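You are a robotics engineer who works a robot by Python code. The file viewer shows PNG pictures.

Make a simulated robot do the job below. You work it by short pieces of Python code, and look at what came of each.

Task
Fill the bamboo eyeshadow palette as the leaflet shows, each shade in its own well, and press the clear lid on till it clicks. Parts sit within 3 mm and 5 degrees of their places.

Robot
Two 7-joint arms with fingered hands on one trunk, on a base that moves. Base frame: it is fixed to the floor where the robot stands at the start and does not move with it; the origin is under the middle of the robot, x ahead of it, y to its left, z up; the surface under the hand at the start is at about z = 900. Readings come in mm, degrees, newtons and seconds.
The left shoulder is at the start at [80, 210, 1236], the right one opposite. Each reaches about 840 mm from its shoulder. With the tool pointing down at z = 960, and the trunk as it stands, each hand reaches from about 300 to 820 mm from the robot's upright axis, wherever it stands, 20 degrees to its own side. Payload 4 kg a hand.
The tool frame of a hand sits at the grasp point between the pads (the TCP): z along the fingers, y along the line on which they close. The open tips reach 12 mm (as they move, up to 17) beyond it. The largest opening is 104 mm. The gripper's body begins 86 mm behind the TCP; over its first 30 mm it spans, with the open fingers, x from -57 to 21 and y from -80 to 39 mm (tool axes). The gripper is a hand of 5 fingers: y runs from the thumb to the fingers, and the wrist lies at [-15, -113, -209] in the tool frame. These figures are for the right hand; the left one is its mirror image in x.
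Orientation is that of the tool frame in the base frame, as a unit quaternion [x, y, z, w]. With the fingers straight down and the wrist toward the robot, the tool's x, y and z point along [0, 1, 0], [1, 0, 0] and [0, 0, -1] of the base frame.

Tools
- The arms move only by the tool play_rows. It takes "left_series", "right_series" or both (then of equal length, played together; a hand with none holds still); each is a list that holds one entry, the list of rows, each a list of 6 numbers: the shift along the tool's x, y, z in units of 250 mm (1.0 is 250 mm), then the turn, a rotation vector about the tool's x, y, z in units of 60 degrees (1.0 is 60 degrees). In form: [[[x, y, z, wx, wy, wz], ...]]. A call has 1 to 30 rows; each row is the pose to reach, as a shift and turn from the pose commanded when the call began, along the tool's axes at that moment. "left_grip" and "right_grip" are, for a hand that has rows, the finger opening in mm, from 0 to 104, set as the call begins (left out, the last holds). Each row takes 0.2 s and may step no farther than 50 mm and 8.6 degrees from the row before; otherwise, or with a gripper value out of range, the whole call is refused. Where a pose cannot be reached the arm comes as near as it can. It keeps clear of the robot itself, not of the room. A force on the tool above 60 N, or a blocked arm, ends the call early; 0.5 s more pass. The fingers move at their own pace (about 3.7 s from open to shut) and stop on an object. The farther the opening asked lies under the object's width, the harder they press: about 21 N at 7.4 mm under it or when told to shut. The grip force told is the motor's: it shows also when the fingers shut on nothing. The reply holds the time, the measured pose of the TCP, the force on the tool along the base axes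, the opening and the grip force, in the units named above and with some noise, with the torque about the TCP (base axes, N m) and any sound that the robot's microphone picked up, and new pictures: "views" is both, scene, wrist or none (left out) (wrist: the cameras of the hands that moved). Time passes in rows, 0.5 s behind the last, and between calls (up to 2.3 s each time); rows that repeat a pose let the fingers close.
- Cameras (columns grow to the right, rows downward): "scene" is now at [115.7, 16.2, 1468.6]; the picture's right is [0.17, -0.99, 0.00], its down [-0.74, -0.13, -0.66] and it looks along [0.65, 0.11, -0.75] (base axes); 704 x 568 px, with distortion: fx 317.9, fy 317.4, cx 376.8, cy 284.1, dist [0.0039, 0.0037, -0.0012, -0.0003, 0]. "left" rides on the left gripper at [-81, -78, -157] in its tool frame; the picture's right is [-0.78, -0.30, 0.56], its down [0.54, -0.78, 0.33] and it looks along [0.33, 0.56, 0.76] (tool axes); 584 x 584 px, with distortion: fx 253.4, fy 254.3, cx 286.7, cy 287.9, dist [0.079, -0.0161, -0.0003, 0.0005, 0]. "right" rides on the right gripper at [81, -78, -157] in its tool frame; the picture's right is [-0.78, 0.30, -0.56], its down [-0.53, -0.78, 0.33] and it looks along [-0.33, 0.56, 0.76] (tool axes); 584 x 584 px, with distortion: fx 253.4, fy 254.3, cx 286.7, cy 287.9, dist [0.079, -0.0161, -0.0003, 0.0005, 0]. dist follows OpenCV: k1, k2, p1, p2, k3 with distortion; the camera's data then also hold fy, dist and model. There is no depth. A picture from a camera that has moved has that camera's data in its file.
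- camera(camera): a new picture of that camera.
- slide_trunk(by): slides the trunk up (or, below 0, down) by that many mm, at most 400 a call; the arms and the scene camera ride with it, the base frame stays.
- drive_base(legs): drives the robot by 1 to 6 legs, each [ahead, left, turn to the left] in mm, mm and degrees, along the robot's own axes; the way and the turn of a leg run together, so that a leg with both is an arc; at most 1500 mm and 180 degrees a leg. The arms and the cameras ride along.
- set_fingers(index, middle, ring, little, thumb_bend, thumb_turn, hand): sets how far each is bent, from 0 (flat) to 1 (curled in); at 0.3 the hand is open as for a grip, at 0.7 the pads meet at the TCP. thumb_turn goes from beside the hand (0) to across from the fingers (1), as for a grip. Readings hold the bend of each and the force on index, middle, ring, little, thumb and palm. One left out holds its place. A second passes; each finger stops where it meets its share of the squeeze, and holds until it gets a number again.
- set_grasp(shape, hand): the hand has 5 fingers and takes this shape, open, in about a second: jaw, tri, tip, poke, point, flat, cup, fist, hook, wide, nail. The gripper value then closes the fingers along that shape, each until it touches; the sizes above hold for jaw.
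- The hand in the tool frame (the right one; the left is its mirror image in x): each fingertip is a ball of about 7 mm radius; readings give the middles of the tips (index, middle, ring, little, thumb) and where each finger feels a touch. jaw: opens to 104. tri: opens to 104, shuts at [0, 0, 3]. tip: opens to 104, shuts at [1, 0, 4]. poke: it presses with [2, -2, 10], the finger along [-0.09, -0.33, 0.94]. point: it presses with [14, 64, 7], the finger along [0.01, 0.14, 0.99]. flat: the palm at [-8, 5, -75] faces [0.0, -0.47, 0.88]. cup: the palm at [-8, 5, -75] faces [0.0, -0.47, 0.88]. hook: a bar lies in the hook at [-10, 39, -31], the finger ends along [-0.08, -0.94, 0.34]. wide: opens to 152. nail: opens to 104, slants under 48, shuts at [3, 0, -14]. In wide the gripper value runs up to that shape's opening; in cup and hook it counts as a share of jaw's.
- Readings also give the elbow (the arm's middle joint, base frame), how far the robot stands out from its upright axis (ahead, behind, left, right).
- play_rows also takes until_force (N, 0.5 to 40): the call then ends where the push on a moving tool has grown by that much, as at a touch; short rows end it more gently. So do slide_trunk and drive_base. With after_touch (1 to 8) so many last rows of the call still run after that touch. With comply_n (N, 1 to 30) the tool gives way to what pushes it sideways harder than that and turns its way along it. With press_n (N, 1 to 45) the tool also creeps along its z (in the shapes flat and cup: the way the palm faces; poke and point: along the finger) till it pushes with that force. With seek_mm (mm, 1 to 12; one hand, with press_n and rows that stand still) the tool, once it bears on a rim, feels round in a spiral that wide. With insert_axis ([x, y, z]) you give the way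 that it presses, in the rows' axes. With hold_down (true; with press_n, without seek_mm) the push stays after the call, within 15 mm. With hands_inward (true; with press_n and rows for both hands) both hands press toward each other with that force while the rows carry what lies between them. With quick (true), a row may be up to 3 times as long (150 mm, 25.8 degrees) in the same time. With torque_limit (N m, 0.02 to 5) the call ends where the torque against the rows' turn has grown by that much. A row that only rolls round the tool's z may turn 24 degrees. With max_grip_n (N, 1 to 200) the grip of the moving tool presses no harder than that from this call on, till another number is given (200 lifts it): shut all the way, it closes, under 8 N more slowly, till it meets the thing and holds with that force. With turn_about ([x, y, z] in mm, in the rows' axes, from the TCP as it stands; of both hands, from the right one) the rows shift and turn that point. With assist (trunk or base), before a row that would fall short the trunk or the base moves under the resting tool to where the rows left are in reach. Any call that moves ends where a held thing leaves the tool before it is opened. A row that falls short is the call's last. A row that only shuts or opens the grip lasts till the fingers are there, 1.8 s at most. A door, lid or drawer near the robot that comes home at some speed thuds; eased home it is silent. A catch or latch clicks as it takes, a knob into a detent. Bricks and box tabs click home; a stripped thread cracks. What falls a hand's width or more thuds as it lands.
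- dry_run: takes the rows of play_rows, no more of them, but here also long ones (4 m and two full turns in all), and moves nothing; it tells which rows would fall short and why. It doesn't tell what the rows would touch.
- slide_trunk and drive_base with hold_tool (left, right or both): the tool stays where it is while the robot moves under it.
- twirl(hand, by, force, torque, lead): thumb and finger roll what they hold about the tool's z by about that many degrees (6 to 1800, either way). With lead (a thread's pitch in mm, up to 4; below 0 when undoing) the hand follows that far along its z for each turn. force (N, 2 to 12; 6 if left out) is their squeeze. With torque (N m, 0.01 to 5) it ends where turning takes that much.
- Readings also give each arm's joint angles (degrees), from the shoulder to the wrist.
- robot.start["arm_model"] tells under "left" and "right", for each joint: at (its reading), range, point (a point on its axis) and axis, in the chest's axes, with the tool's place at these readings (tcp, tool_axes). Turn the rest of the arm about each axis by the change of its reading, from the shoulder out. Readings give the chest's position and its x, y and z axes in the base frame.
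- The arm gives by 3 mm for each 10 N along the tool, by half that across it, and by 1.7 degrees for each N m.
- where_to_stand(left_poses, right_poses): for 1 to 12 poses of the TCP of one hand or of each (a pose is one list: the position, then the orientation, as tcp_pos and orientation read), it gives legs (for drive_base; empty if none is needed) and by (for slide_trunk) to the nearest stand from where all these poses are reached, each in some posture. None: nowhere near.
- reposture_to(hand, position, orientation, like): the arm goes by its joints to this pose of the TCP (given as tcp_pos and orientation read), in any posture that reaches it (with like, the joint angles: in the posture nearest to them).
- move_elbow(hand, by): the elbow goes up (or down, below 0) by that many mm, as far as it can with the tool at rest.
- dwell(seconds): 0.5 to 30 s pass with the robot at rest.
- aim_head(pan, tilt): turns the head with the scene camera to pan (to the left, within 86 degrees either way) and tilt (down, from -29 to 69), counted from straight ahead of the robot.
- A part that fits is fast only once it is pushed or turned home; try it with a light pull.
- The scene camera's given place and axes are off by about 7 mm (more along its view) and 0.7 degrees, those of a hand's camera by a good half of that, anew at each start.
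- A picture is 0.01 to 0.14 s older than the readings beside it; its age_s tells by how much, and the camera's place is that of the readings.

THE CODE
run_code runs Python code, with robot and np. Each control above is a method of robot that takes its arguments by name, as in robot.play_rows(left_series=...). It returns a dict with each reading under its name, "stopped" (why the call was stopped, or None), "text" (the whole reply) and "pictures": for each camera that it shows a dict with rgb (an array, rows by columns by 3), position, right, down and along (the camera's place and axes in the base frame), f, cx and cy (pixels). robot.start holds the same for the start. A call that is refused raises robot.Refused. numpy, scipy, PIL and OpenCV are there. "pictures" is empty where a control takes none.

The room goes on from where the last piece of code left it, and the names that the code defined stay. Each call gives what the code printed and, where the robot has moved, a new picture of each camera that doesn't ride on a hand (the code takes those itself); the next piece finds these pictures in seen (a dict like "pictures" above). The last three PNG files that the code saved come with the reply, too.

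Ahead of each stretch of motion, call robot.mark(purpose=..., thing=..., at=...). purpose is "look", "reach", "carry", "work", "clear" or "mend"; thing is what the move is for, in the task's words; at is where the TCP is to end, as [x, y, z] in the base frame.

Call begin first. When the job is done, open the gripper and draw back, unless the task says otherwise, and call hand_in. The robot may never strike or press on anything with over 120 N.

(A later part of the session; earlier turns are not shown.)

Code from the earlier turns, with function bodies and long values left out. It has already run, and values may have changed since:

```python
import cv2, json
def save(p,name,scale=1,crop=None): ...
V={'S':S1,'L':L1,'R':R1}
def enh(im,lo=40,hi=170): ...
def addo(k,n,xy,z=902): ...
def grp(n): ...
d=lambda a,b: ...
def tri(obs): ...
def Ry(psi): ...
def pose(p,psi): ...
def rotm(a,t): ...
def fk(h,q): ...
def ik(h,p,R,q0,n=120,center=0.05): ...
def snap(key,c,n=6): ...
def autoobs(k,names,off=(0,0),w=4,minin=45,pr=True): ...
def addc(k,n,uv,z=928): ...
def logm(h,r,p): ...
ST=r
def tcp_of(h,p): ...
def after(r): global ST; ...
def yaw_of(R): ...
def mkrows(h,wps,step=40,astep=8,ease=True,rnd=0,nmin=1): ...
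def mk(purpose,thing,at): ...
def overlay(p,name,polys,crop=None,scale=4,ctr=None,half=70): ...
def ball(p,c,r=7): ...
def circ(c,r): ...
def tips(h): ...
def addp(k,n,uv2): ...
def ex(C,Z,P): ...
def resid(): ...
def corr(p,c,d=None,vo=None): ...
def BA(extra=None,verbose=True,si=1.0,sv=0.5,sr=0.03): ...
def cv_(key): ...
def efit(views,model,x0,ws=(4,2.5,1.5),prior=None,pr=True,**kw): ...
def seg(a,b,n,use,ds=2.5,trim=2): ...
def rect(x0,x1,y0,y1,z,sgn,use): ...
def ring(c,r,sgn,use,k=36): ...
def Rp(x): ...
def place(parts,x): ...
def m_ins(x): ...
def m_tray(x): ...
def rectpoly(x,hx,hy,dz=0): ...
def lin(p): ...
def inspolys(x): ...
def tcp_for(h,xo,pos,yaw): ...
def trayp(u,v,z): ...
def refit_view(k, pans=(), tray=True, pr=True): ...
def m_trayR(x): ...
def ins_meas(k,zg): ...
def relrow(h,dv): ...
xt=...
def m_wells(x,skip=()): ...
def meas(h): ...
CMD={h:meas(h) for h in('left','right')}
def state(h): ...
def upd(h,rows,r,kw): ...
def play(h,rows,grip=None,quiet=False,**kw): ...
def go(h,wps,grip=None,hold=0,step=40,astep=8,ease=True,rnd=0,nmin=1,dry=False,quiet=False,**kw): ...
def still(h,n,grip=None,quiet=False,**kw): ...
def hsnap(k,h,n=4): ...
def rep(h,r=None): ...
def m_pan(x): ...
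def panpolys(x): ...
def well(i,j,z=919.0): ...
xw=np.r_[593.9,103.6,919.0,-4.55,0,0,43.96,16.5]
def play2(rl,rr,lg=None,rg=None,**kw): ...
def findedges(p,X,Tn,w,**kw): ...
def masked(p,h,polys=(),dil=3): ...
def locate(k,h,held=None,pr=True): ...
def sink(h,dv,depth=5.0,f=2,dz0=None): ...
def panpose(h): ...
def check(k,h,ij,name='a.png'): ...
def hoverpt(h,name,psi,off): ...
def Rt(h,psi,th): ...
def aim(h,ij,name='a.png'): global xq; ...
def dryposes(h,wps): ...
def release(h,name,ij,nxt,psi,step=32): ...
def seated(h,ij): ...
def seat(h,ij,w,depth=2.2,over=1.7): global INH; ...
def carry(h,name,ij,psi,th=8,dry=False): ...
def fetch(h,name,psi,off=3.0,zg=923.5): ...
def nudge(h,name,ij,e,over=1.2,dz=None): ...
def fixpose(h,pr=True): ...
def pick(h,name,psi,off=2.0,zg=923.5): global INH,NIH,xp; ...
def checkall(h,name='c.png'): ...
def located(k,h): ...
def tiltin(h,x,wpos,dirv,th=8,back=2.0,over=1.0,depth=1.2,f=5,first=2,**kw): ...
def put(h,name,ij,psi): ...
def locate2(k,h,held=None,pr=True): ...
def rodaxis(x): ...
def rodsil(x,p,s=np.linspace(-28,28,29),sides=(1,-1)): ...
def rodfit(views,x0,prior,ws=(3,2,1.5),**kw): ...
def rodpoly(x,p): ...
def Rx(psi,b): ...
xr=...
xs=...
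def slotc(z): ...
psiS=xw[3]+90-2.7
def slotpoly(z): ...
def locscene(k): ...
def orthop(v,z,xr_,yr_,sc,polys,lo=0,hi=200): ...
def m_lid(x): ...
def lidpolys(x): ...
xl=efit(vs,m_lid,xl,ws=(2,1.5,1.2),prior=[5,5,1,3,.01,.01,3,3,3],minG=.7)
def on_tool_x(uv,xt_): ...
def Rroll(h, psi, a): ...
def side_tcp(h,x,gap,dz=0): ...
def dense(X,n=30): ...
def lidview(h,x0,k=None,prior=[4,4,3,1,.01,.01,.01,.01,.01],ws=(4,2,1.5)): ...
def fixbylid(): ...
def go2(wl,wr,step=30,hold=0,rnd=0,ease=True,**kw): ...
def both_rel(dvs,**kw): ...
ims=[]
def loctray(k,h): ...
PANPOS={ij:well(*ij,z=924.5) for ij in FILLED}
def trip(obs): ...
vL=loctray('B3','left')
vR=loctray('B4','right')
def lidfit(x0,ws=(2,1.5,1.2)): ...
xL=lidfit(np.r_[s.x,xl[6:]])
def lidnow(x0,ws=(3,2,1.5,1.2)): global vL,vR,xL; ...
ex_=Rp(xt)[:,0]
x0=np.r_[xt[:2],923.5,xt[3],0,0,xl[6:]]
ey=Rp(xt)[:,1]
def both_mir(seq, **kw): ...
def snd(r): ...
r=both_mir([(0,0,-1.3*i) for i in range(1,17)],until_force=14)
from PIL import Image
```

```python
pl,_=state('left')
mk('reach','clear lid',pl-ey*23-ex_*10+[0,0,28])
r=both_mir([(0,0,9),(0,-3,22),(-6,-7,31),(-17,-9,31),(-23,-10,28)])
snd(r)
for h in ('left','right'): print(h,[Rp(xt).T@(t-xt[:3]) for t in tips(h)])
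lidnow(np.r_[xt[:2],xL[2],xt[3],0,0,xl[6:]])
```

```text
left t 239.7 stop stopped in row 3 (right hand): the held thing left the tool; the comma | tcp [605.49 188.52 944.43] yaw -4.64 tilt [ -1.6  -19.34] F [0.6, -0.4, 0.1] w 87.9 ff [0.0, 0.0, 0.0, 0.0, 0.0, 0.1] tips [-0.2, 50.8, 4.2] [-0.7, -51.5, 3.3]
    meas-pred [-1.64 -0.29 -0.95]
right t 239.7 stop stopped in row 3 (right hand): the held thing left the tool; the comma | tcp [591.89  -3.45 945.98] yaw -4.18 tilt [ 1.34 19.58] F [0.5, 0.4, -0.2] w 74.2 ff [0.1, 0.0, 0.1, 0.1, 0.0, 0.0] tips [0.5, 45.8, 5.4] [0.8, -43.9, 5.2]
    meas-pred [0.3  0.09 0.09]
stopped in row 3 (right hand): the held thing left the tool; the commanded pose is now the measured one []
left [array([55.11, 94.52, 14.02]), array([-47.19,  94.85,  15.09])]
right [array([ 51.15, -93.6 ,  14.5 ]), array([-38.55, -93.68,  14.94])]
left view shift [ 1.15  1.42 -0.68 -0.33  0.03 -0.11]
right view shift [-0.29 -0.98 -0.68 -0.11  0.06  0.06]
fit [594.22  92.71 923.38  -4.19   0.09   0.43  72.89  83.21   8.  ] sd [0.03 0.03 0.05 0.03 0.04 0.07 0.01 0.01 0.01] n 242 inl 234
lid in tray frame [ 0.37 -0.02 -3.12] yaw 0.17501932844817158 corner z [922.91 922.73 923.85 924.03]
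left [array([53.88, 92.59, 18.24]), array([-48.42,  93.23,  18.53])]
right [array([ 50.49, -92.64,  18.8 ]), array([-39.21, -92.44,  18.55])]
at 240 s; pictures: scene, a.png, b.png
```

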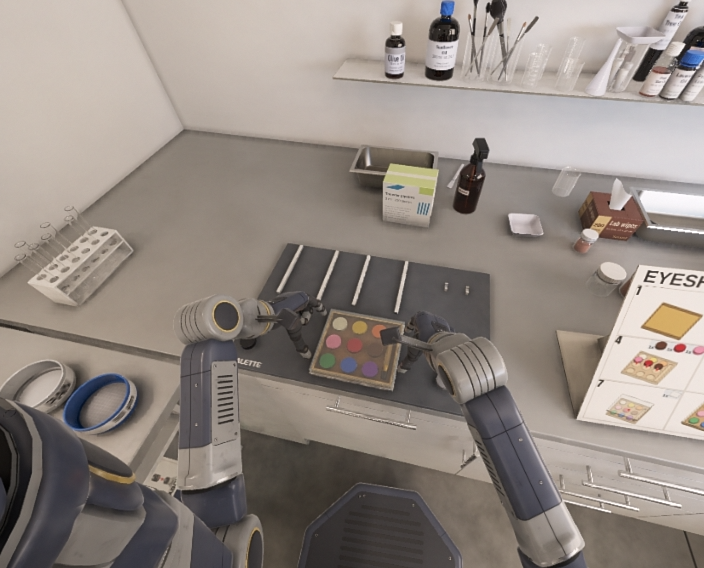

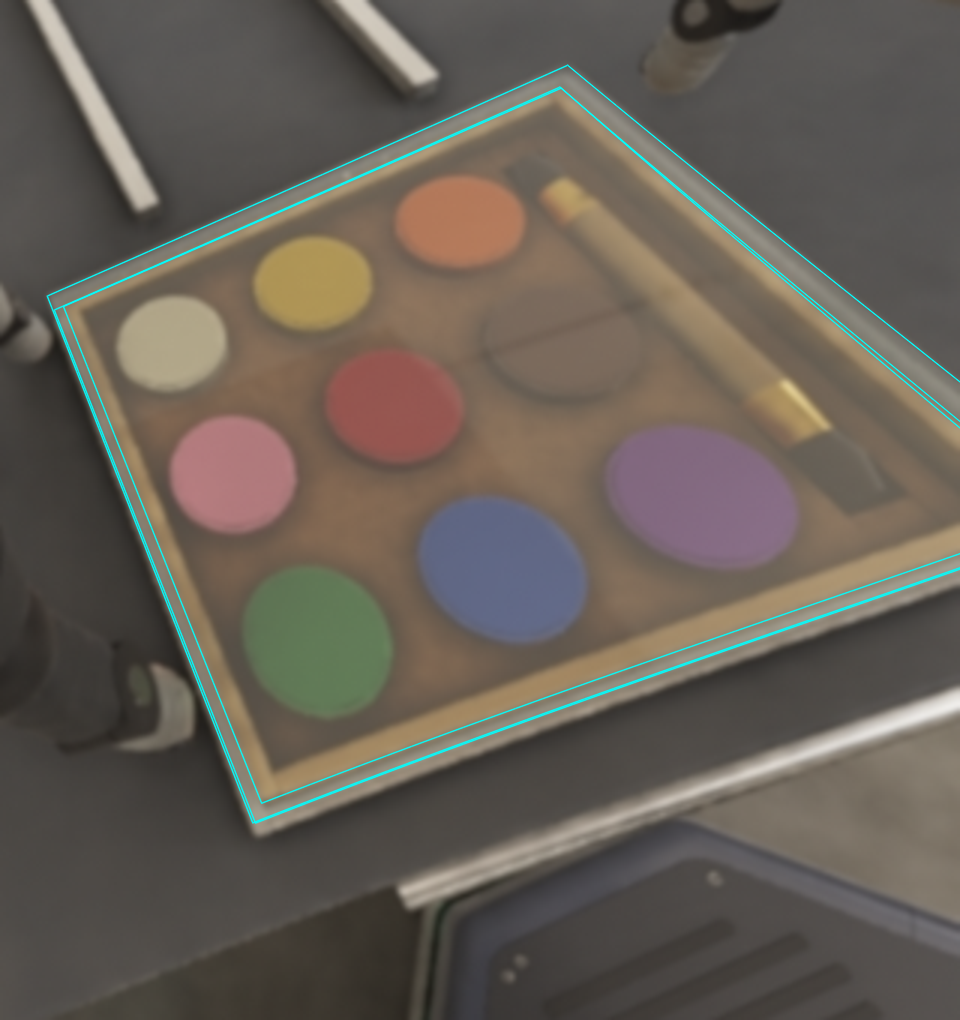

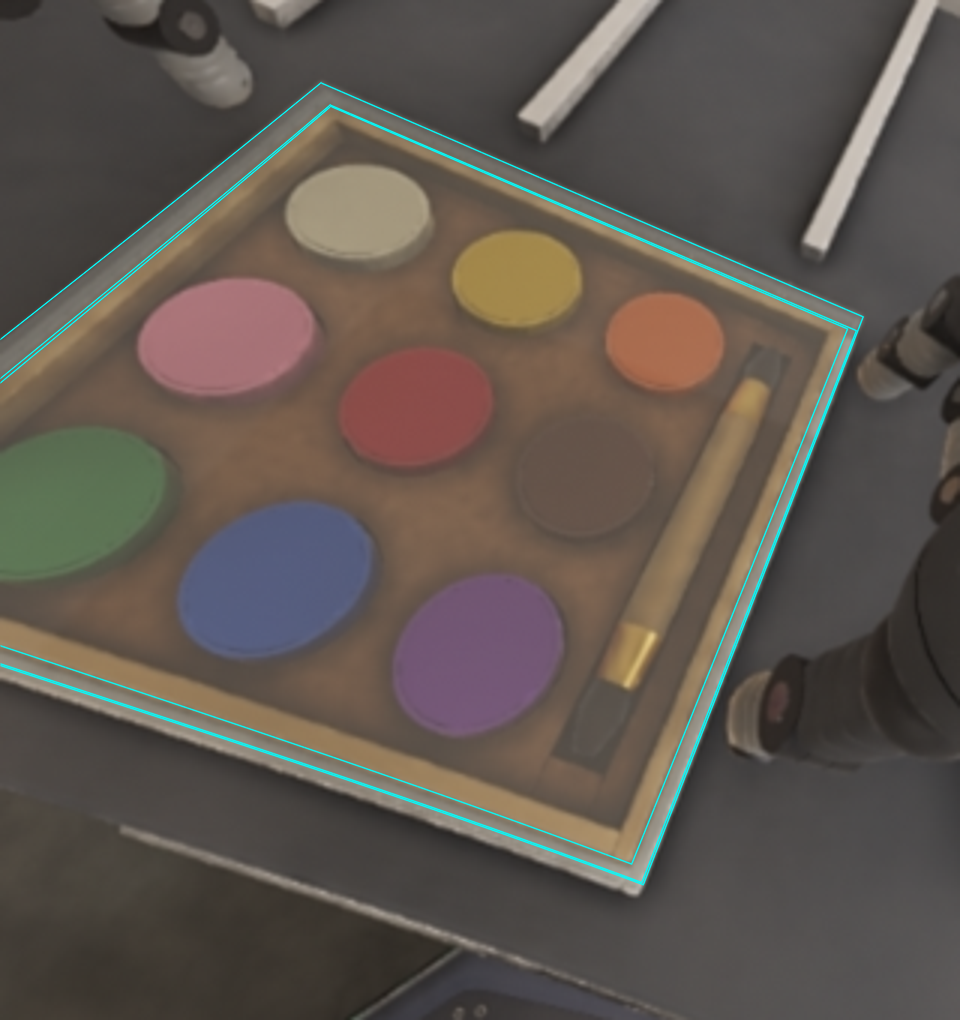

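```python
pl,_=state('left')
mk('reach','clear lid',pl-ey*19-ex_*4+[0,0,3])
r=both_mir([(-3,-1,5),(-13,-3,6),(-19,-4,3)])
snd(r)
for h in ('left','right'): print(h,[Rp(xt).T@(t-xt[:3]) for t in tips(h)])
if not r['stopped']:
    lidnow(np.r_[xt[:2],xL[2],xt[3],0,0,xl[6:]])
    T=np.array([[Rp(xL).T@(t+v['position']-cv_(k)['position']-xL[:3]) for t in tips(h)] for h,v,k in(('left',vL,'B3'),('right',vR,'B4'))])
    if (np.abs(T[:,:,1])<78).all() and (np.abs(T[:,:,0])<62).all() and (T[:,:,2]>15).all() and np.ptp(T[:,:,2])<2.5:
        pl,_=state('left'); mk('work','clear lid',pl+[0,0,-16])
        r=both_mir([(0,0,-z) for z in np.r_[2.5,np.arange(5,24,1.3)]],until_force=14)
        snd(r); print(r['text'])
        lidnow(np.r_[xt[:2],922,xt[3],0,0,xl[6:]])
```

```text
left t 240.6 stop  | tcp [599.75 169.34 947.17] yaw -4.68 tilt [ -1.64 -19.35] F [0.0, 0.0, -0.2] w 87.9 ff [0.0, 0.1, 0.0, 0.0, 0.0, 0.1] tips [-0.2, 50.8, 4.2] [-0.7, -51.5, 3.3]
    meas-pred [-1.02 -1.8  -0.87]
right t 240.6 stop  | tcp [589.46  16.   948.97] yaw -4.23 tilt [ 1.31 19.57] F [0.0, -0.3, 0.0] w 74.2 ff [0.1, 0.0, 0.0, 0.0, 0.0, 0.1] tips [0.5, 45.8, 5.4] [0.8, -43.9, 5.2]
    meas-pred [ 0.36  0.68 -0.03]
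None []
left [array([50.85, 74.92, 16.74]), array([-51.45,  75.33,  17.85])]
right [array([ 47.24, -74.44,  17.45]), array([-42.46, -74.42,  17.97])]
left view shift [ 0.35  1.78 -0.06 -0.32  0.01 -0.05]
right view shift [-0.64  0.02 -0.26 -0.2  -0.01 -0.02]
fit [594.28  92.33 922.83  -4.17   0.22   0.2   72.9   83.19   8.  ] sd [0.04 0.04 0.05 0.03 0.06 0.06 0.01 0.01 0.01] n 216 inl 195
lid in tray frame [ 0.46 -0.39 -3.67] yaw 0.18926319837326577 corner z [922.85 922.26 922.81 923.4 ]
left [array([50.29, 73.01, 20.47]), array([-52.  ,  73.76,  21.2 ])]
right [array([ 47.4 , -74.38,  21.83]), array([-42.3 , -74.07,  22.02])]
left t 242.9 stop stopped in row 9 (left hand): the force on the tool changed by as much | tcp [599.5  169.62 942.27] yaw -4.62 tilt [ -1.75 -19.34] F [-0.4, 0.0, 4.2] w 87.8 ff [0.7, 0.0, 0.0, 0.0, 2.6, 0.0] tips [-0.2, 50.8, 4.2] [-0.7, -51.5, 3.3]
    left_touch [[4.4, 55.7, 10.3], None, None, None, [4.2, -58.6, 9.6]]
    meas-pred [-0.83  0.93  0.03]
right t 242.9 stop stopped in row 9 (left hand): the force on the tool changed by as much | tcp [589.6   15.8  944.07] yaw -4.17 tilt [ 1.31 19.61] F [1.3, 0.0, 1.4] w 73.7 ff [0.1, 0.0, 0.0, 0.1, 1.7, 0.0] tips [0.4, 44.0, 4.9] [0.9, -43.8, 5.8]
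    right_touch [None, None, None, None, [-4.8, -50.1, 12.1]]
    meas-pred [ 0.49 -0.68  0.03]
stopped in row 9 (left hand): the force on the tool changed by as much as was asked; the commanded pose now lies on the row's line, as far along as the tool got []
time: 242.9
left_tcp_pos: [599.2, 170.4, 942.2]
left_orientation: [0.724, 0.668, -0.128, 0.115]
left_contact_force: [-0.4, 0.0, 4.2]
left_moment: [0.01, 0.1, -0.03]
left_width: 87.8
left_finger_force: 1.6
left_shape: fingers
left_bend: [0.36, 0.94, 0.96, 0.97, 0.35, 0.98]
left_finger forces: [0.7, 0.0, 0.0, 0.0, 2.6, 0.0]
left_fingertips: [[-0.2, 50.8, 4.2], [8.4, -4.0, -48.8], [25.5, -7.1, -56.3], [35.4, -12.2, -62.9], [-0.7, -51.5, 3.3]]
left_touch: [[4.4, 55.7, 10.3], -, -, -, [4.2, -58.6, 9.6]]
left_joint angles: [70.7, -4.2, -55.5, 113.8, 24.8, -81.1, -11.4]
left_elbow: [232.3, 184.3, 1007.1]
right_tcp_pos: [590.5, 17.0, 943.9]
right_orientation: [0.722, 0.67, 0.127, -0.119]
right_contact_force: [1.3, 0.0, 1.4]
right_moment: [0.0, 0.06, -0.02]
right_width: 73.7
right_finger_force: 0.8
right_shape: fingers
right_bend: [0.39, 0.98, 1.0, 0.99, 0.36, 0.99]
right_finger forces: [0.1, 0.0, 0.0, 0.1, 1.7, 0.0]
right_fingertips: [[0.4, 44.0, 4.9], [-8.8, -3.6, -55.1], [-24.5, -5.2, -62.6], [-36.0, -9.7, -65.9], [0.9, -43.8, 5.8]]
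right_touch: [-, -, -, -, [-4.8, -50.1, 12.1]]
right_joint angles: [-82.2, 2.3, 48.3, 110.6, -10.7, -71.7, 43.9]
right_elbow: [243.9, -209.2, 1005.0]
left joints allow a turn about the tool's z of: [200.0, -70.0]
right joints allow a turn about the tool's z of: [190.0, -240.0]
trunk travel left (down, up): [-680.0, 160.0]
robot x, y, heading: [179.1, -0.5, 0.4]
stands out: [480.0, 270.0, 317.0, 282.0]
chest position: [179.3, 0.3, 1304.9]
chest axes: [[1.0, 0.0003, -0.0011], [-0.0003, 1.0, -0.0002], [0.0011, 0.0002, 1.0]]
head pan, tilt: [7.9, 52.1]
stopped in row 9 (left hand): the force on the tool changed by as much as was asked; the commanded pose now lies on the row's line, as far along as the tool got
left view shift [ 1.19  0.44 -0.05 -0.15 -0.02 -0.04]
right view shift [-0.93 -0.2  -0.05 -0.09  0.   -0.05]
fit [592.87  92.5  922.6   -4.37  -0.08  -1.7   72.9   83.19   8.  ] sd [0.03 0.04 0.06 0.03 0.07 0.07 0.01 0.01 0.01] n 207 inl 166
lid in tray frame [-0.96 -0.33 -3.9 ] yaw -0.008221401351421243 corner z [924.82 924.69 920.37 920.5 ]
left [array([50.85, 74.81, 14.17]), array([-51.36,  75.1 ,  18.57])]
right [array([ 48.25, -74.32,  15.65]), array([-39.53, -73.85,  17.78])]
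at 243 s; pictures: scene, a.png, b.png
```

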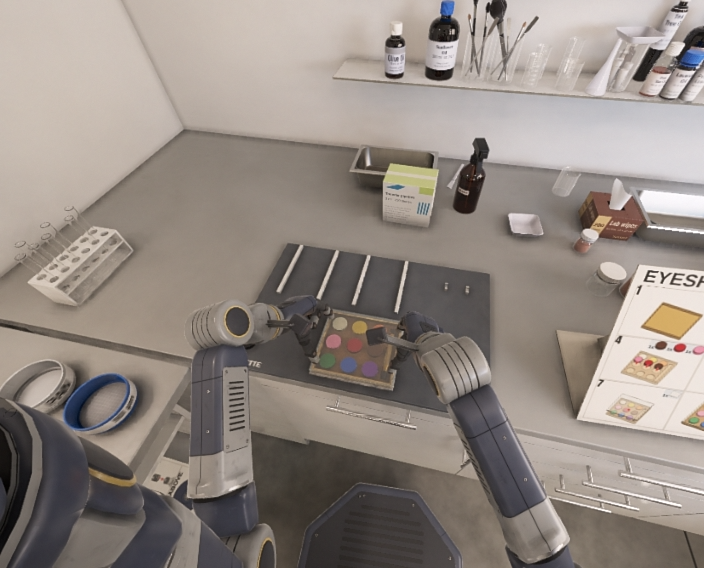

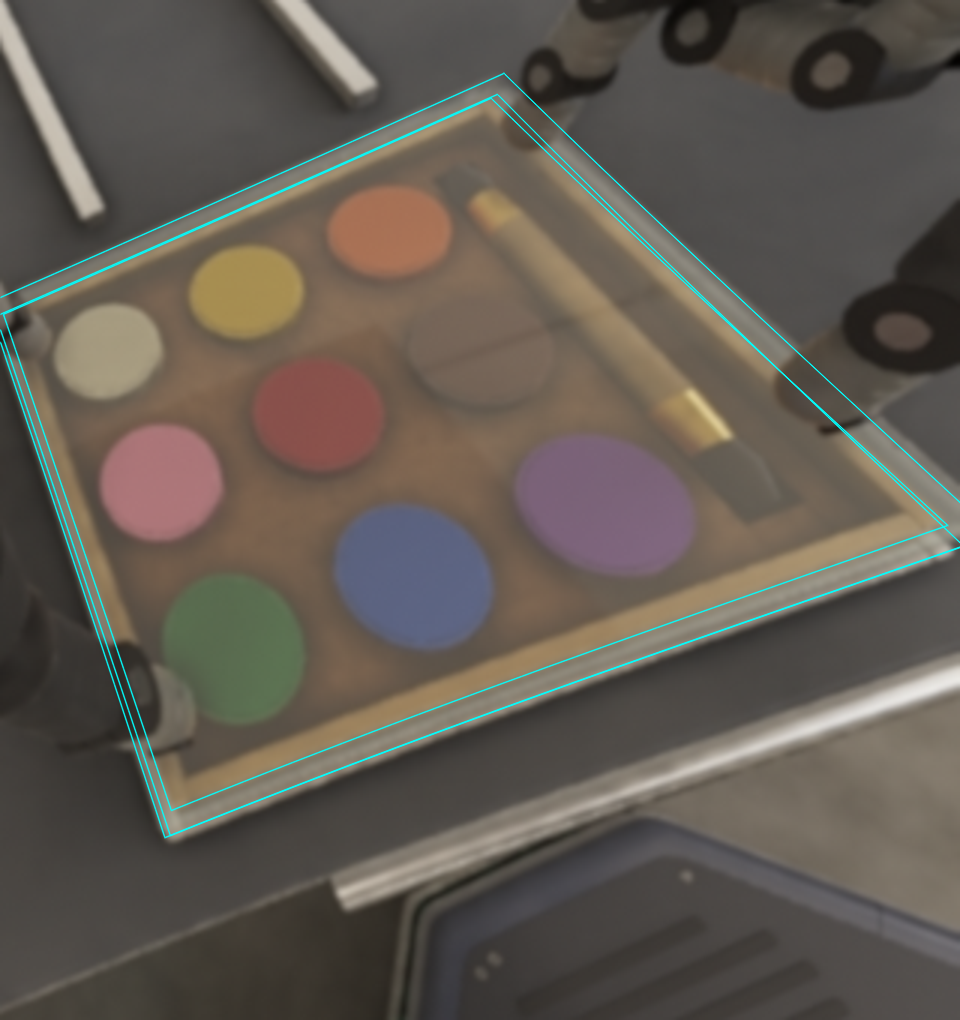

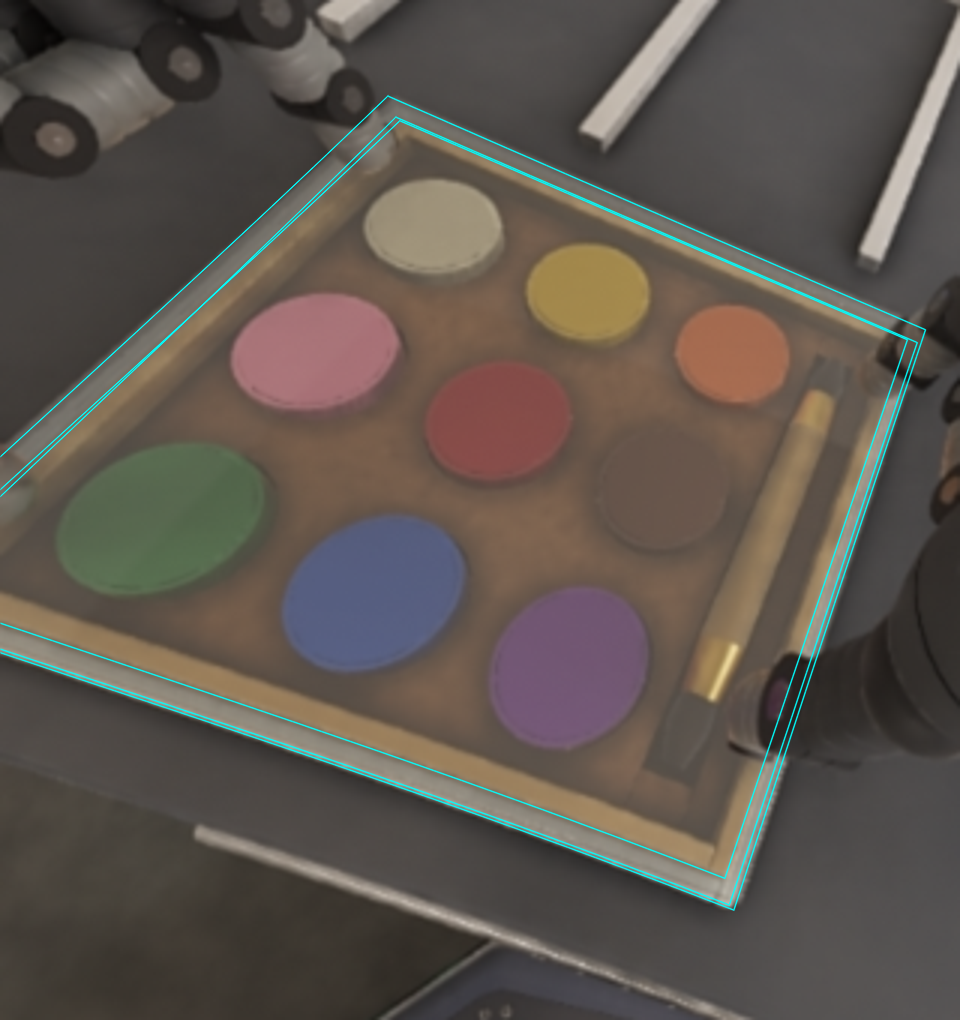

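```python
zl0=meas('left')[0][2]; zr0=meas('right')[0][2]
pl,_=state('left'); mk('work','clear lid',pl+[0,0,-3])
s=np.r_[np.linspace(0,1,7)[1:],1,1]
r=play2([relrow('left',[0,0,-9.0*k]) for k in s],[relrow('right',[0,0,-10.2*k]) for k in s])
snd(r); print(r['text']); print(meas('left')[0][2]-zl0, meas('right')[0][2]-zr0)
lidnow(np.r_[xt[:2],922,xt[3],0,0,xl[6:]])
```

```text
!! pose differs [0.86 1.13 8.65]
left t 244.6 stop  | tcp [600.36 170.75 941.92] yaw -4.71 tilt [ -1.52 -19.14] F [1.9, 2.3, 22.8] w 88.6 ff [6.7, 0.0, 0.0, 0.0, 14.7, 0.1] tips [-0.9, 50.6, 4.2] [-0.7, -51.5, 3.3]
    left_mean force [1.53, 2.95, 21.84]
    left_touch [[4.2, 56.5, 9.0], None, None, None, [4.1, -58.0, 9.3]]
    meas-pred [0.86 1.13 8.65]
!! pose differs [-0.95  0.79  9.09]
right t 244.6 stop  | tcp [588.65  16.59 942.96] yaw -3.91 tilt [ 1.13 20.22] F [2.1, -3.5, 21.1] w 73.8 ff [5.0, 0.0, 0.0, 0.0, 16.2, 0.1] tips [1.2, 44.9, 6.3] [2.3, -44.1, 5.4]
    right_mean force [2.9, -2.44, 20.64]
    right_touch [[-3.9, 50.3, 10.9], None, None, None, [-4.3, -49.2, 12.1]]
    meas-pred [-0.95  0.79  9.09]
None []
time: 244.6
left_tcp_pos: [599.1, 170.9, 941.7]
left_orientation: [0.725, 0.667, -0.126, 0.115]
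left_contact_force: [1.9, 2.3, 22.8]
left_mean force: [1.53, 2.95, 21.84]
left_moment: [0.09, 0.48, -0.19]
left_width: 88.6
left_finger_force: 10.7
left_shape: fingers
left_bend: [0.36, 0.94, 0.96, 0.97, 0.36, 0.97]
left_finger forces: [6.7, 0.0, 0.0, 0.0, 14.7, 0.1]
left_fingertips: [[-0.9, 50.6, 4.2], [8.4, -4.0, -48.8], [25.5, -7.1, -56.3], [35.4, -12.2, -62.9], [-0.7, -51.5, 3.3]]
left_touch: [[4.2, 56.5, 9.0], -, -, -, [4.1, -58.0, 9.3]]
left_joint angles: [70.6, -3.9, -55.4, 113.2, 24.9, -80.7, -11.5]
left_elbow: [231.4, 184.7, 1006.4]
right_tcp_pos: [589.4, 15.9, 942.7]
right_orientation: [0.72, 0.67, 0.13, -0.125]
right_contact_force: [2.1, -3.5, 21.1]
right_mean force: [2.9, -2.44, 20.64]
right_moment: [0.05, 0.52, 0.19]
right_width: 73.8
right_finger_force: 11.0
right_shape: fingers
right_bend: [0.39, 0.98, 1.0, 0.99, 0.36, 0.98]
right_finger forces: [5.0, 0.0, 0.0, 0.0, 16.2, 0.1]
right_fingertips: [[1.2, 44.9, 6.3], [-8.8, -3.6, -55.1], [-24.5, -5.2, -62.6], [-36.0, -9.7, -65.9], [2.3, -44.1, 5.4]]
right_touch: [[-3.9, 50.3, 10.9], -, -, -, [-4.3, -49.2, 12.1]]
right_joint angles: [-81.8, 1.8, 48.4, 110.3, -9.6, -70.9, 43.7]
right_elbow: [243.9, -211.7, 1006.2]
left joints allow a turn about the tool's z of: [200.0, -80.0]
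right joints allow a turn about the tool's z of: [190.0, -240.0]
trunk travel left (down, up): [-680.0, 160.0]
robot x, y, heading: [179.2, -0.5, 0.4]
stands out: [479.0, 270.0, 317.0, 284.0]
chest position: [177.9, -0.2, 1305.6]
chest axes: [[1.0, 0.0002, 0.0011], [-0.0002, 1.0, 0.0005], [-0.0011, -0.0005, 1.0]]
head pan, tilt: [7.9, 52.1]
-0.3708769811344155 -1.1310994260867346
left view shift [ 1.85  1.1   0.03 -0.24  0.02 -0.1 ]
right view shift [-0.75  1.67 -0.67 -0.1  -0.   -0.04]
fit [592.99  92.4  923.04  -4.3    0.08  -1.16  72.91  83.19   8.  ] sd [0.03 0.04 0.06 0.03 0.06 0.08 0.01 0.01 0.01] n 216 inl 172
lid in tray frame [-0.83 -0.41 -3.46] yaw 0.05582596186250122 corner z [924.75 924.26 921.34 921.82]
left [array([50.76, 74.64, 14.13]), array([-51.3 ,  75.86,  16.86])]
right [array([ 47.65, -73.95,  14.22]), array([-41.3 , -73.84,  17.65])]
at 245 s; pictures: scene, a.png, b.png
```

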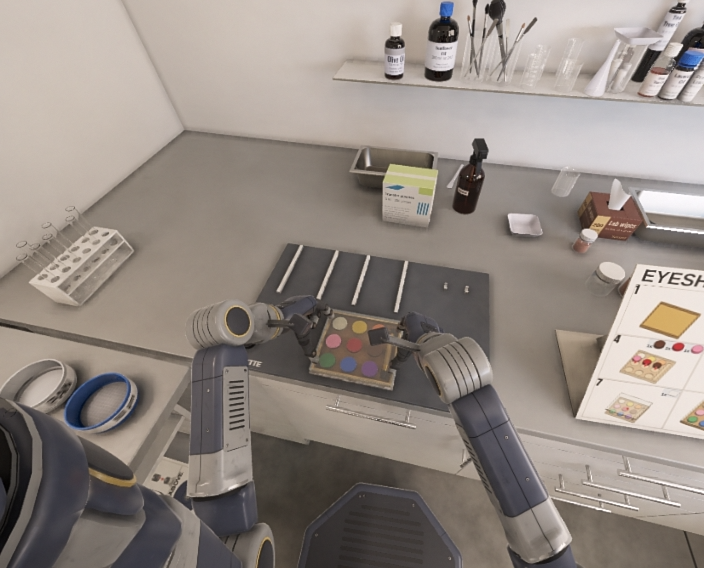

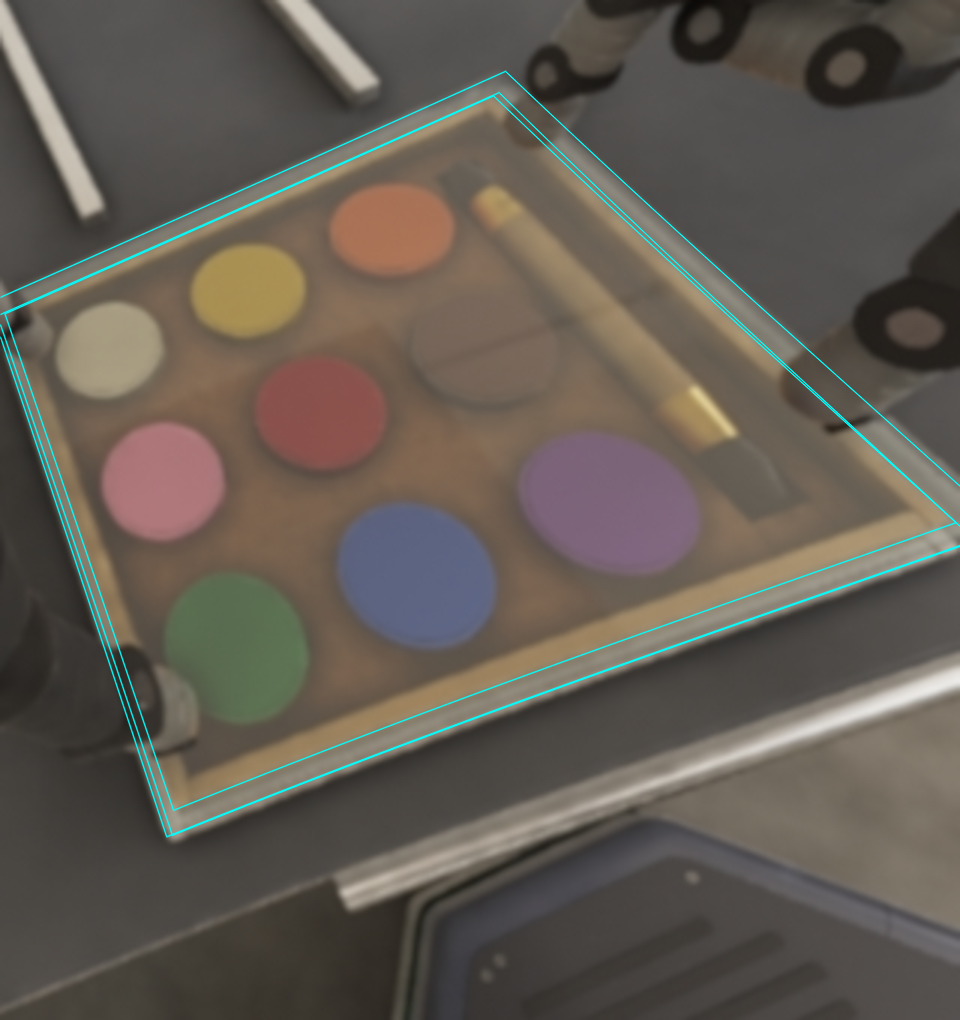

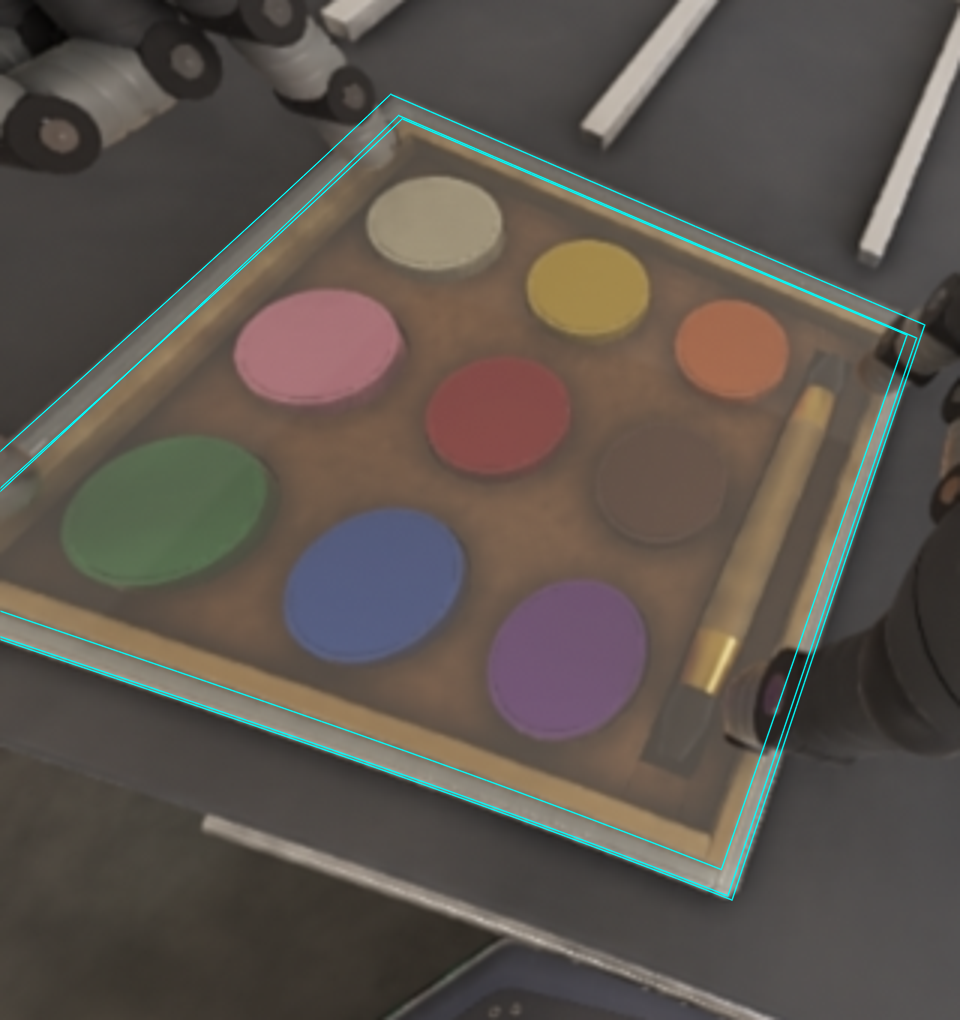

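```python
print('xt',xt,'xl',xl,'xr',xr,'xw',xw, PANPOS)
hsnap('C1','left',24); hsnap('C2','right',24); snap('C0','scene',24)
vL=loctray('C1','left'); vR=loctray('C2','right')
def big(p,crop,scale):
    a=p['rgb'].astype(np.float32); a=a+1.2*(a-cv2.GaussianBlur(a,(0,0),1.2))
    a=a[crop[1]:crop[3],crop[0]:crop[2]]; lo,hi=np.percentile(a,[0.5,99.7]); a=np.clip((a-lo)/(hi-lo)*255,0,255).astype(np.uint8)
    return Image.fromarray(a).resize((a.shape[1]*scale,a.shape[0]*scale),Image.BICUBIC)
big(vR,(170,380,290,490),9).save('a.png'); big(vR,(80,180,200,270),9).save('b.png'); big(V['C0'],(295,300,415,400),9).save('c.png')
```

```text
xt [593.85  92.75 926.5   -4.36   0.     0.    70.1   80.1    4.2 ] xl [785.   251.3  918.7   -4.45   0.     0.    72.9   83.2    8.  ] xr [779.5  -27.78 916.09   8.01   0.     5.28] xw [594.22 103.35 919.    -4.26   0.     0.    43.96  16.5 ] {(1, 1): array([641.32, 143.92, 924.5 ]), (1, 0): array([638.06, 100.08, 924.5 ]), (1, -1): array([634.79,  56.25, 924.5 ]), (0, -1): array([590.95,  59.51, 924.5 ]), (0, 1): array([597.49, 147.19, 924.5 ]), (0, 0): array([594.22, 103.35, 924.5 ]), (-1, -1): array([547.12,  62.78, 924.5 ]), (-1, 0): array([550.38, 106.62, 924.5 ]), (-1, 1): array([553.65, 150.45, 924.5 ])}
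left view shift [ 1.86  1.11  0.03 -0.23  0.02 -0.1 ]
right view shift [-0.74  1.66 -0.68 -0.1  -0.   -0.04]
at 245 s; pictures: a.png, b.png, c.png
```

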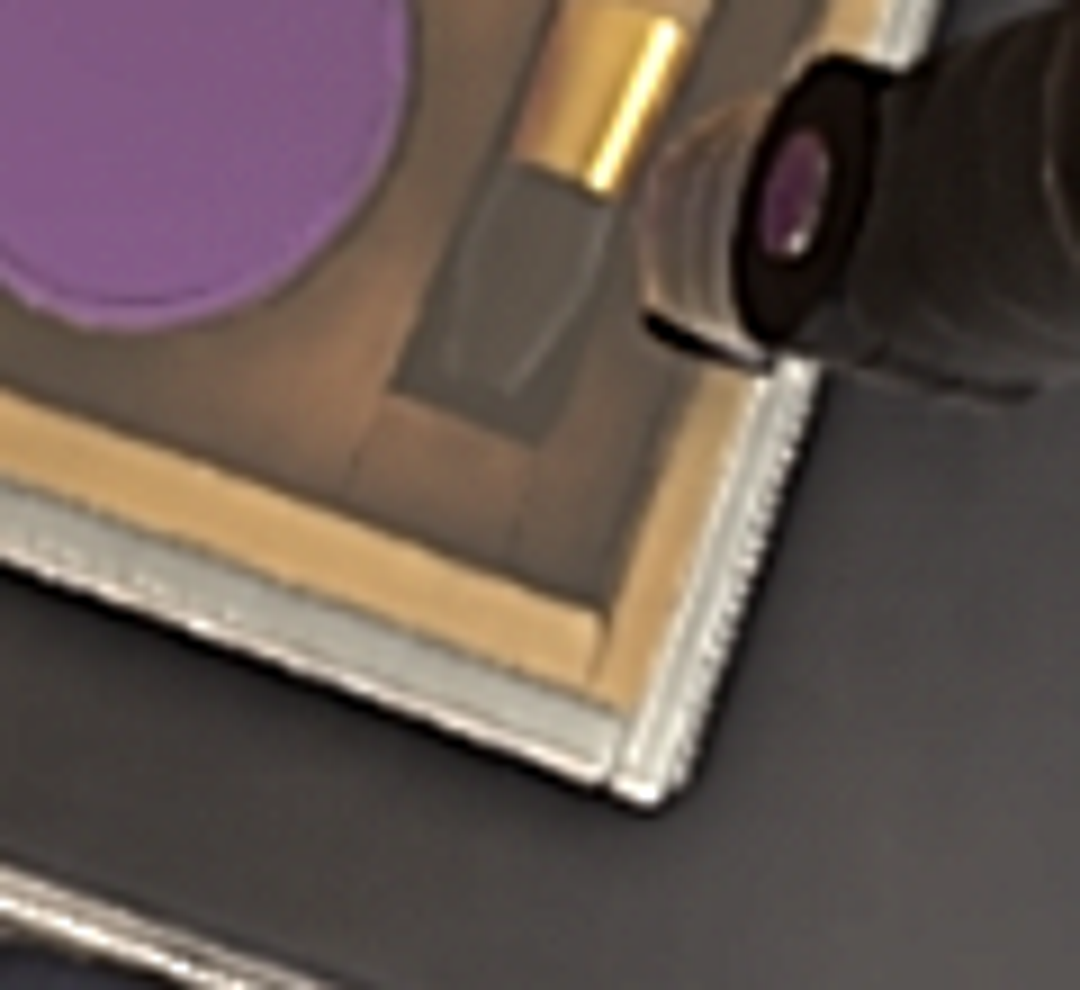

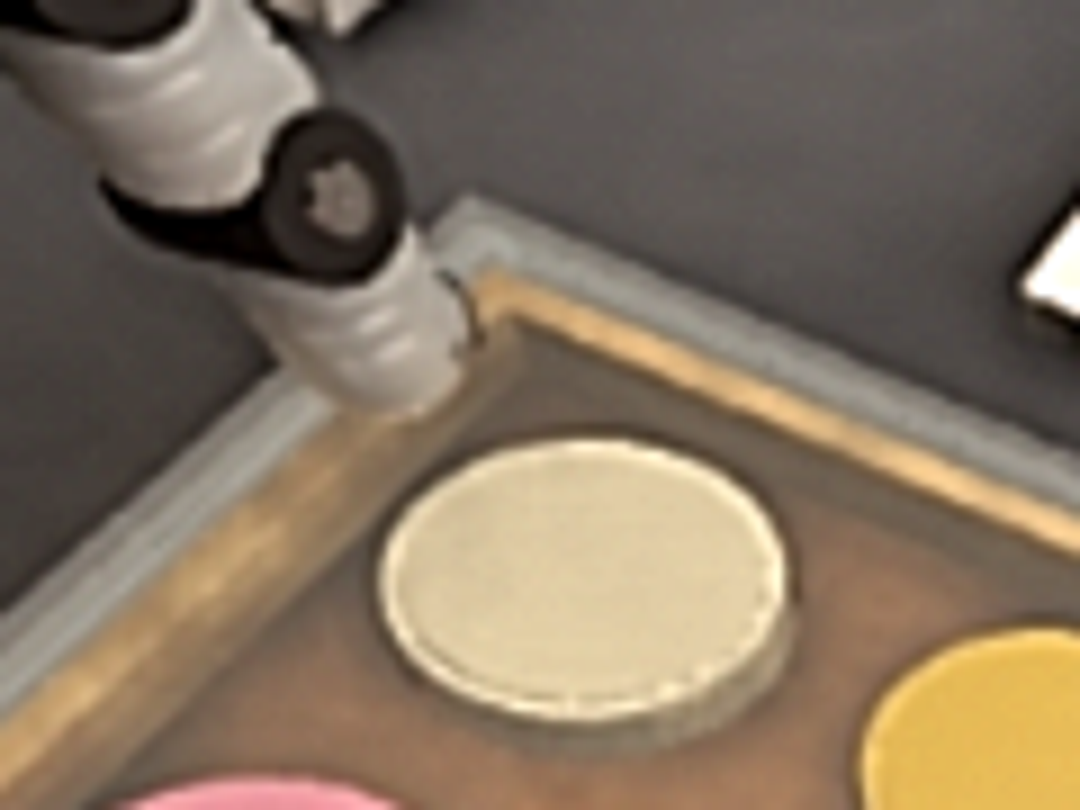

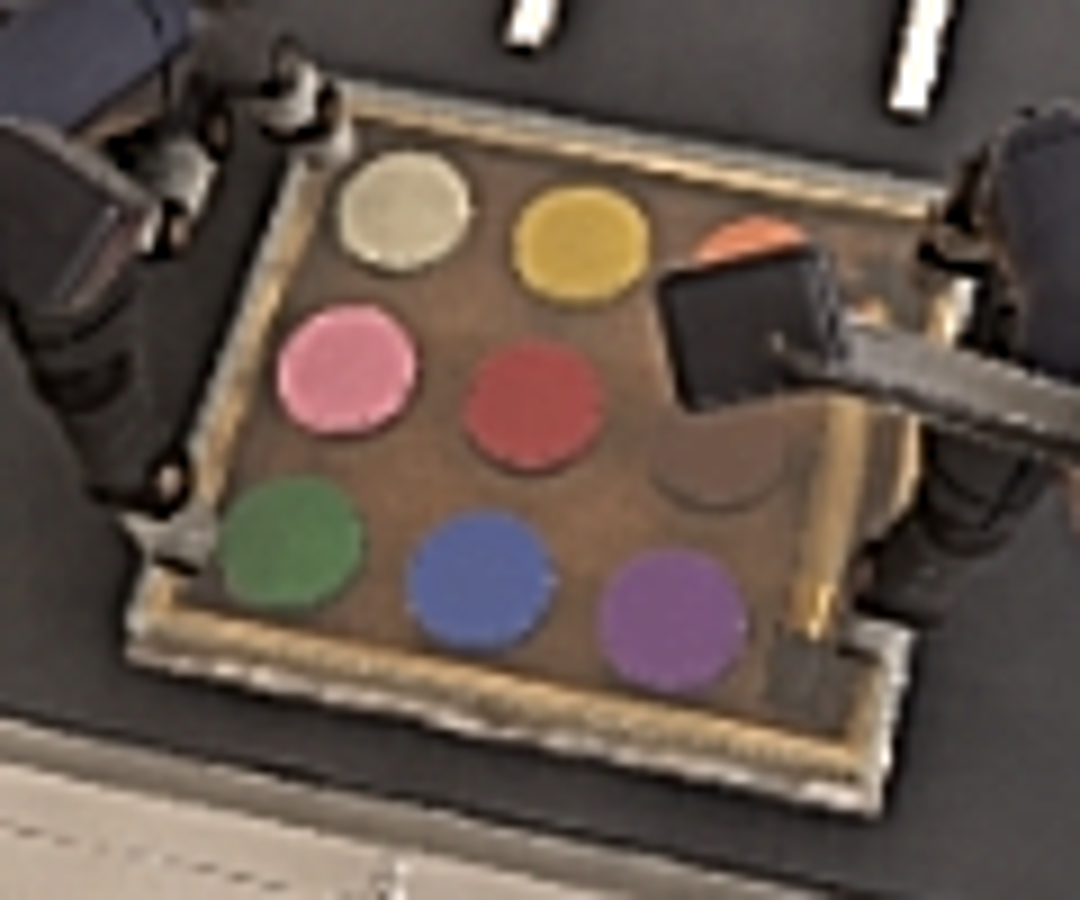

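```python
print(slotc,psiS)
for z in (919,921,923):
    xr2=rodfit([(vL,(1,-1)),(vR,(1,-1))],np.r_[slotc[:2],z,-4.3,0,4.5],[.01,4,4,3,3,1.5],minG=.5)
ims=[overlay(v,None,[rodsil(xr2,v,sides=(1,))[0],rodsil(xr2,v,sides=(-1,))[0]],ctr=xr2[None,:3],half=90,scale=5) for v in (vL,vR)]
Image.fromarray(np.hstack(ims)).save('a.png')
for h,v,k in(('left',vL,'C1'),('right',vR,'C2')):
    p_,R_=CMD[h]; d=v['position']-cv_(k)['position']
    print(h,[Rp(xt).T@(p_+R_@np.array(t)+d-xt[:3]) for t in ST[h+'_touch'] if t is not None])
print(list(V.keys()))
```

```text
<function slotc at 0x7f52695a6160> 83.03999999999999
Traceback (most recent call last):
  File "code104", line 4, in <module>
    xr2=rodfit([(vL,(1,-1)),(vR,(1,-1))],np.r_[slotc[:2],z,-4.3,0,4.5],[.01,4,4,3,3,1.5],minG=.5)
                                               ~~~~~^^^^
TypeError: 'function' object is not subscriptable
at 245 s; pictures: none, as the robot has not moved
```

```python
print(xs)
sc0=xt[:3]-ey*62
for z in (919,921,923):
    xr2=rodfit([(vL,(1,-1)),(vR,(1,-1))],np.r_[sc0[:2],z,-4.3,0,4.5],[.01,4,4,3,3,1.5],minG=.5)
ims=[overlay(v,None,[rodsil(xr2,v,sides=(1,))[0],rodsil(xr2,v,sides=(-1,))[0]],ctr=xr2[None,:3],half=90,scale=5) for v in (vL,vR)]
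Image.fromarray(np.hstack(ims)).save('a.png')
for h,v,k in(('left',vL,'C1'),('right',vR,'C2')):
    p_,R_=CMD[h]; d=v['position']-cv_(k)['position']
    print(h,[Rp(xt).T@(p_+R_@np.array(t)+d-xt[:3]) for t in ST[h+'_touch'] if t is not None])
print(list(V.keys()))
```

```text
[ 57.6  -72.57   6.4 ]
rod [589.14  30.59 919.21  -4.57  -0.31   5.37] 93 91
rod [589.14  31.93 924.    -4.72  -0.24   3.98] 93 90
rod [589.14  31.93 924.01  -4.75  -0.31   3.98] 93 90
left [array([55.46, 77.37,  5.68]), array([-59.04,  77.88,   5.31])]
right [array([ 51.99, -77.46,   5.38]), array([-47.52, -78.19,   4.58])]
['S', 'L', 'R', 'S2', 'L2', 'R2', 'S3', 'R4', 'S4', 'R5', 'tmp', 'R6', 'S6', 'R7', 'S7', 'L7', 'R8', 'R9', 'R10', 'L10', 'R11', 'S11', 'R12', 'R13', 'R14', 'R15', 'R16', 'R17', 'R18', 'R19', 'pk', 'pk2', 'am', 'ck', 'o1', 'o2', 'st', 'L20', 'L21', 'R21', 'S21', 'fx', 'ca', 'cl', 'RA1', 'RA2', 'L30', 'A1', 'A2', 'A3', 'S30', 'A4', 'A5', 'A6', 'A7', 'L31', 'S31', 'A8', 'A9', 'A10', 'S32', 'A11', 'S33', 'A12', 'A13', 'S34', 'W1', 'W2', 'B1', 'B2', 'lvleft', 'lvright', 'B3', 'B4', 'S40', 'C1', 'C2', 'C0']
at 245 s; pictures: a.png
```

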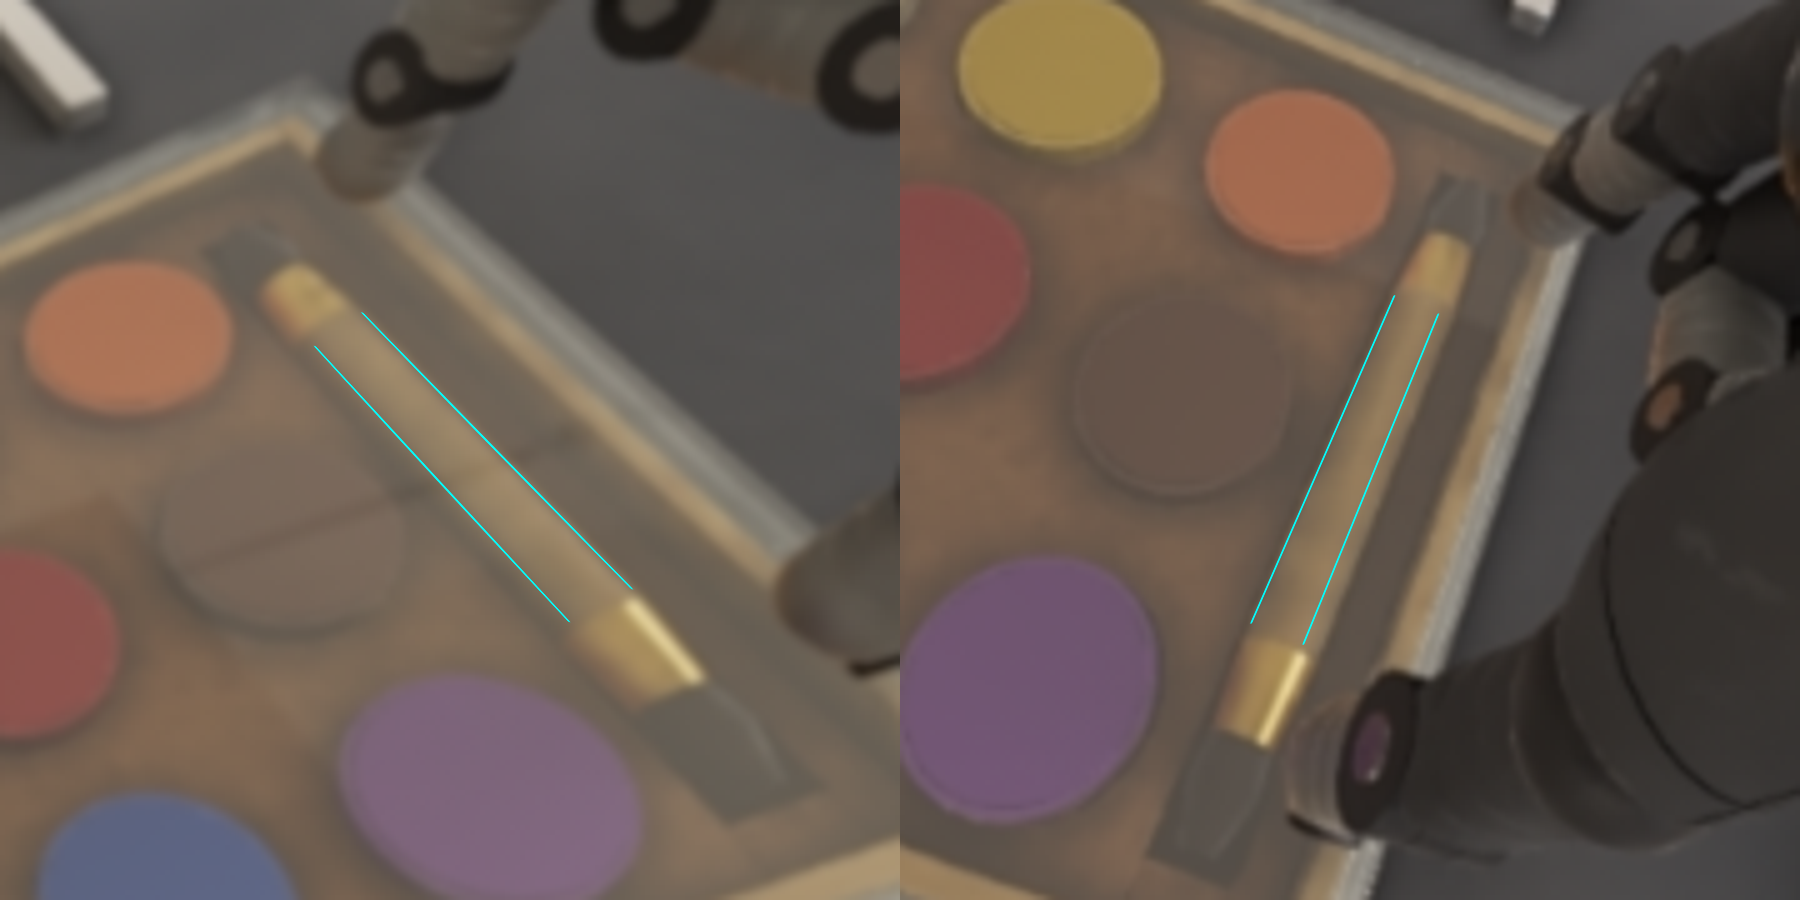

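```python
xa=rodfit([(vL,(1,-1)),(vR,(1,-1))],np.r_[sc0[:2],919,-4.3,0,5.3],[.01,4,4,3,3,.1],minG=.5)
def ringx(x,s,r=None):
    a=rodaxis(x); u=np.cross([0,0,1],a); u/=np.linalg.norm(u); w=np.cross(a,u); t=np.linspace(0,2*np.pi,40)
    return x[:3]+s*a+(r or x[5])*(np.outer(np.cos(t),u)+np.outer(np.sin(t),w))
def en(p):
    q=dict(p); a=p['rgb'].astype(np.float32); a=a+1.0*(a-cv2.GaussianBlur(a,(0,0),1.3)); q['rgb']=np.clip((a-55)*1.7,0,255).astype(np.uint8); return q
rows_=[]
for polys in ([],[rodsil(xa,vL,sides=(1,))[0][:0:-1][:1]]+[ringx(xa,s) for s in(-39.5,39.5)]):
    rows_.append(np.hstack([overlay(en(v),None,polys,ctr=xa[None,:3],half=90,scale=4) for v in (vL,vR)]))
Image.fromarray(np.vstack(rows_)).save('a.png')
big(V['C0'],(585,370,704,445),10).save('b.png')
save(V['S'],'c.png',2)
```

```text
rod [589.14  30.59 919.23  -4.56  -0.29   5.36] 93 91
at 245 s; pictures: a.png, b.png, c.png
```

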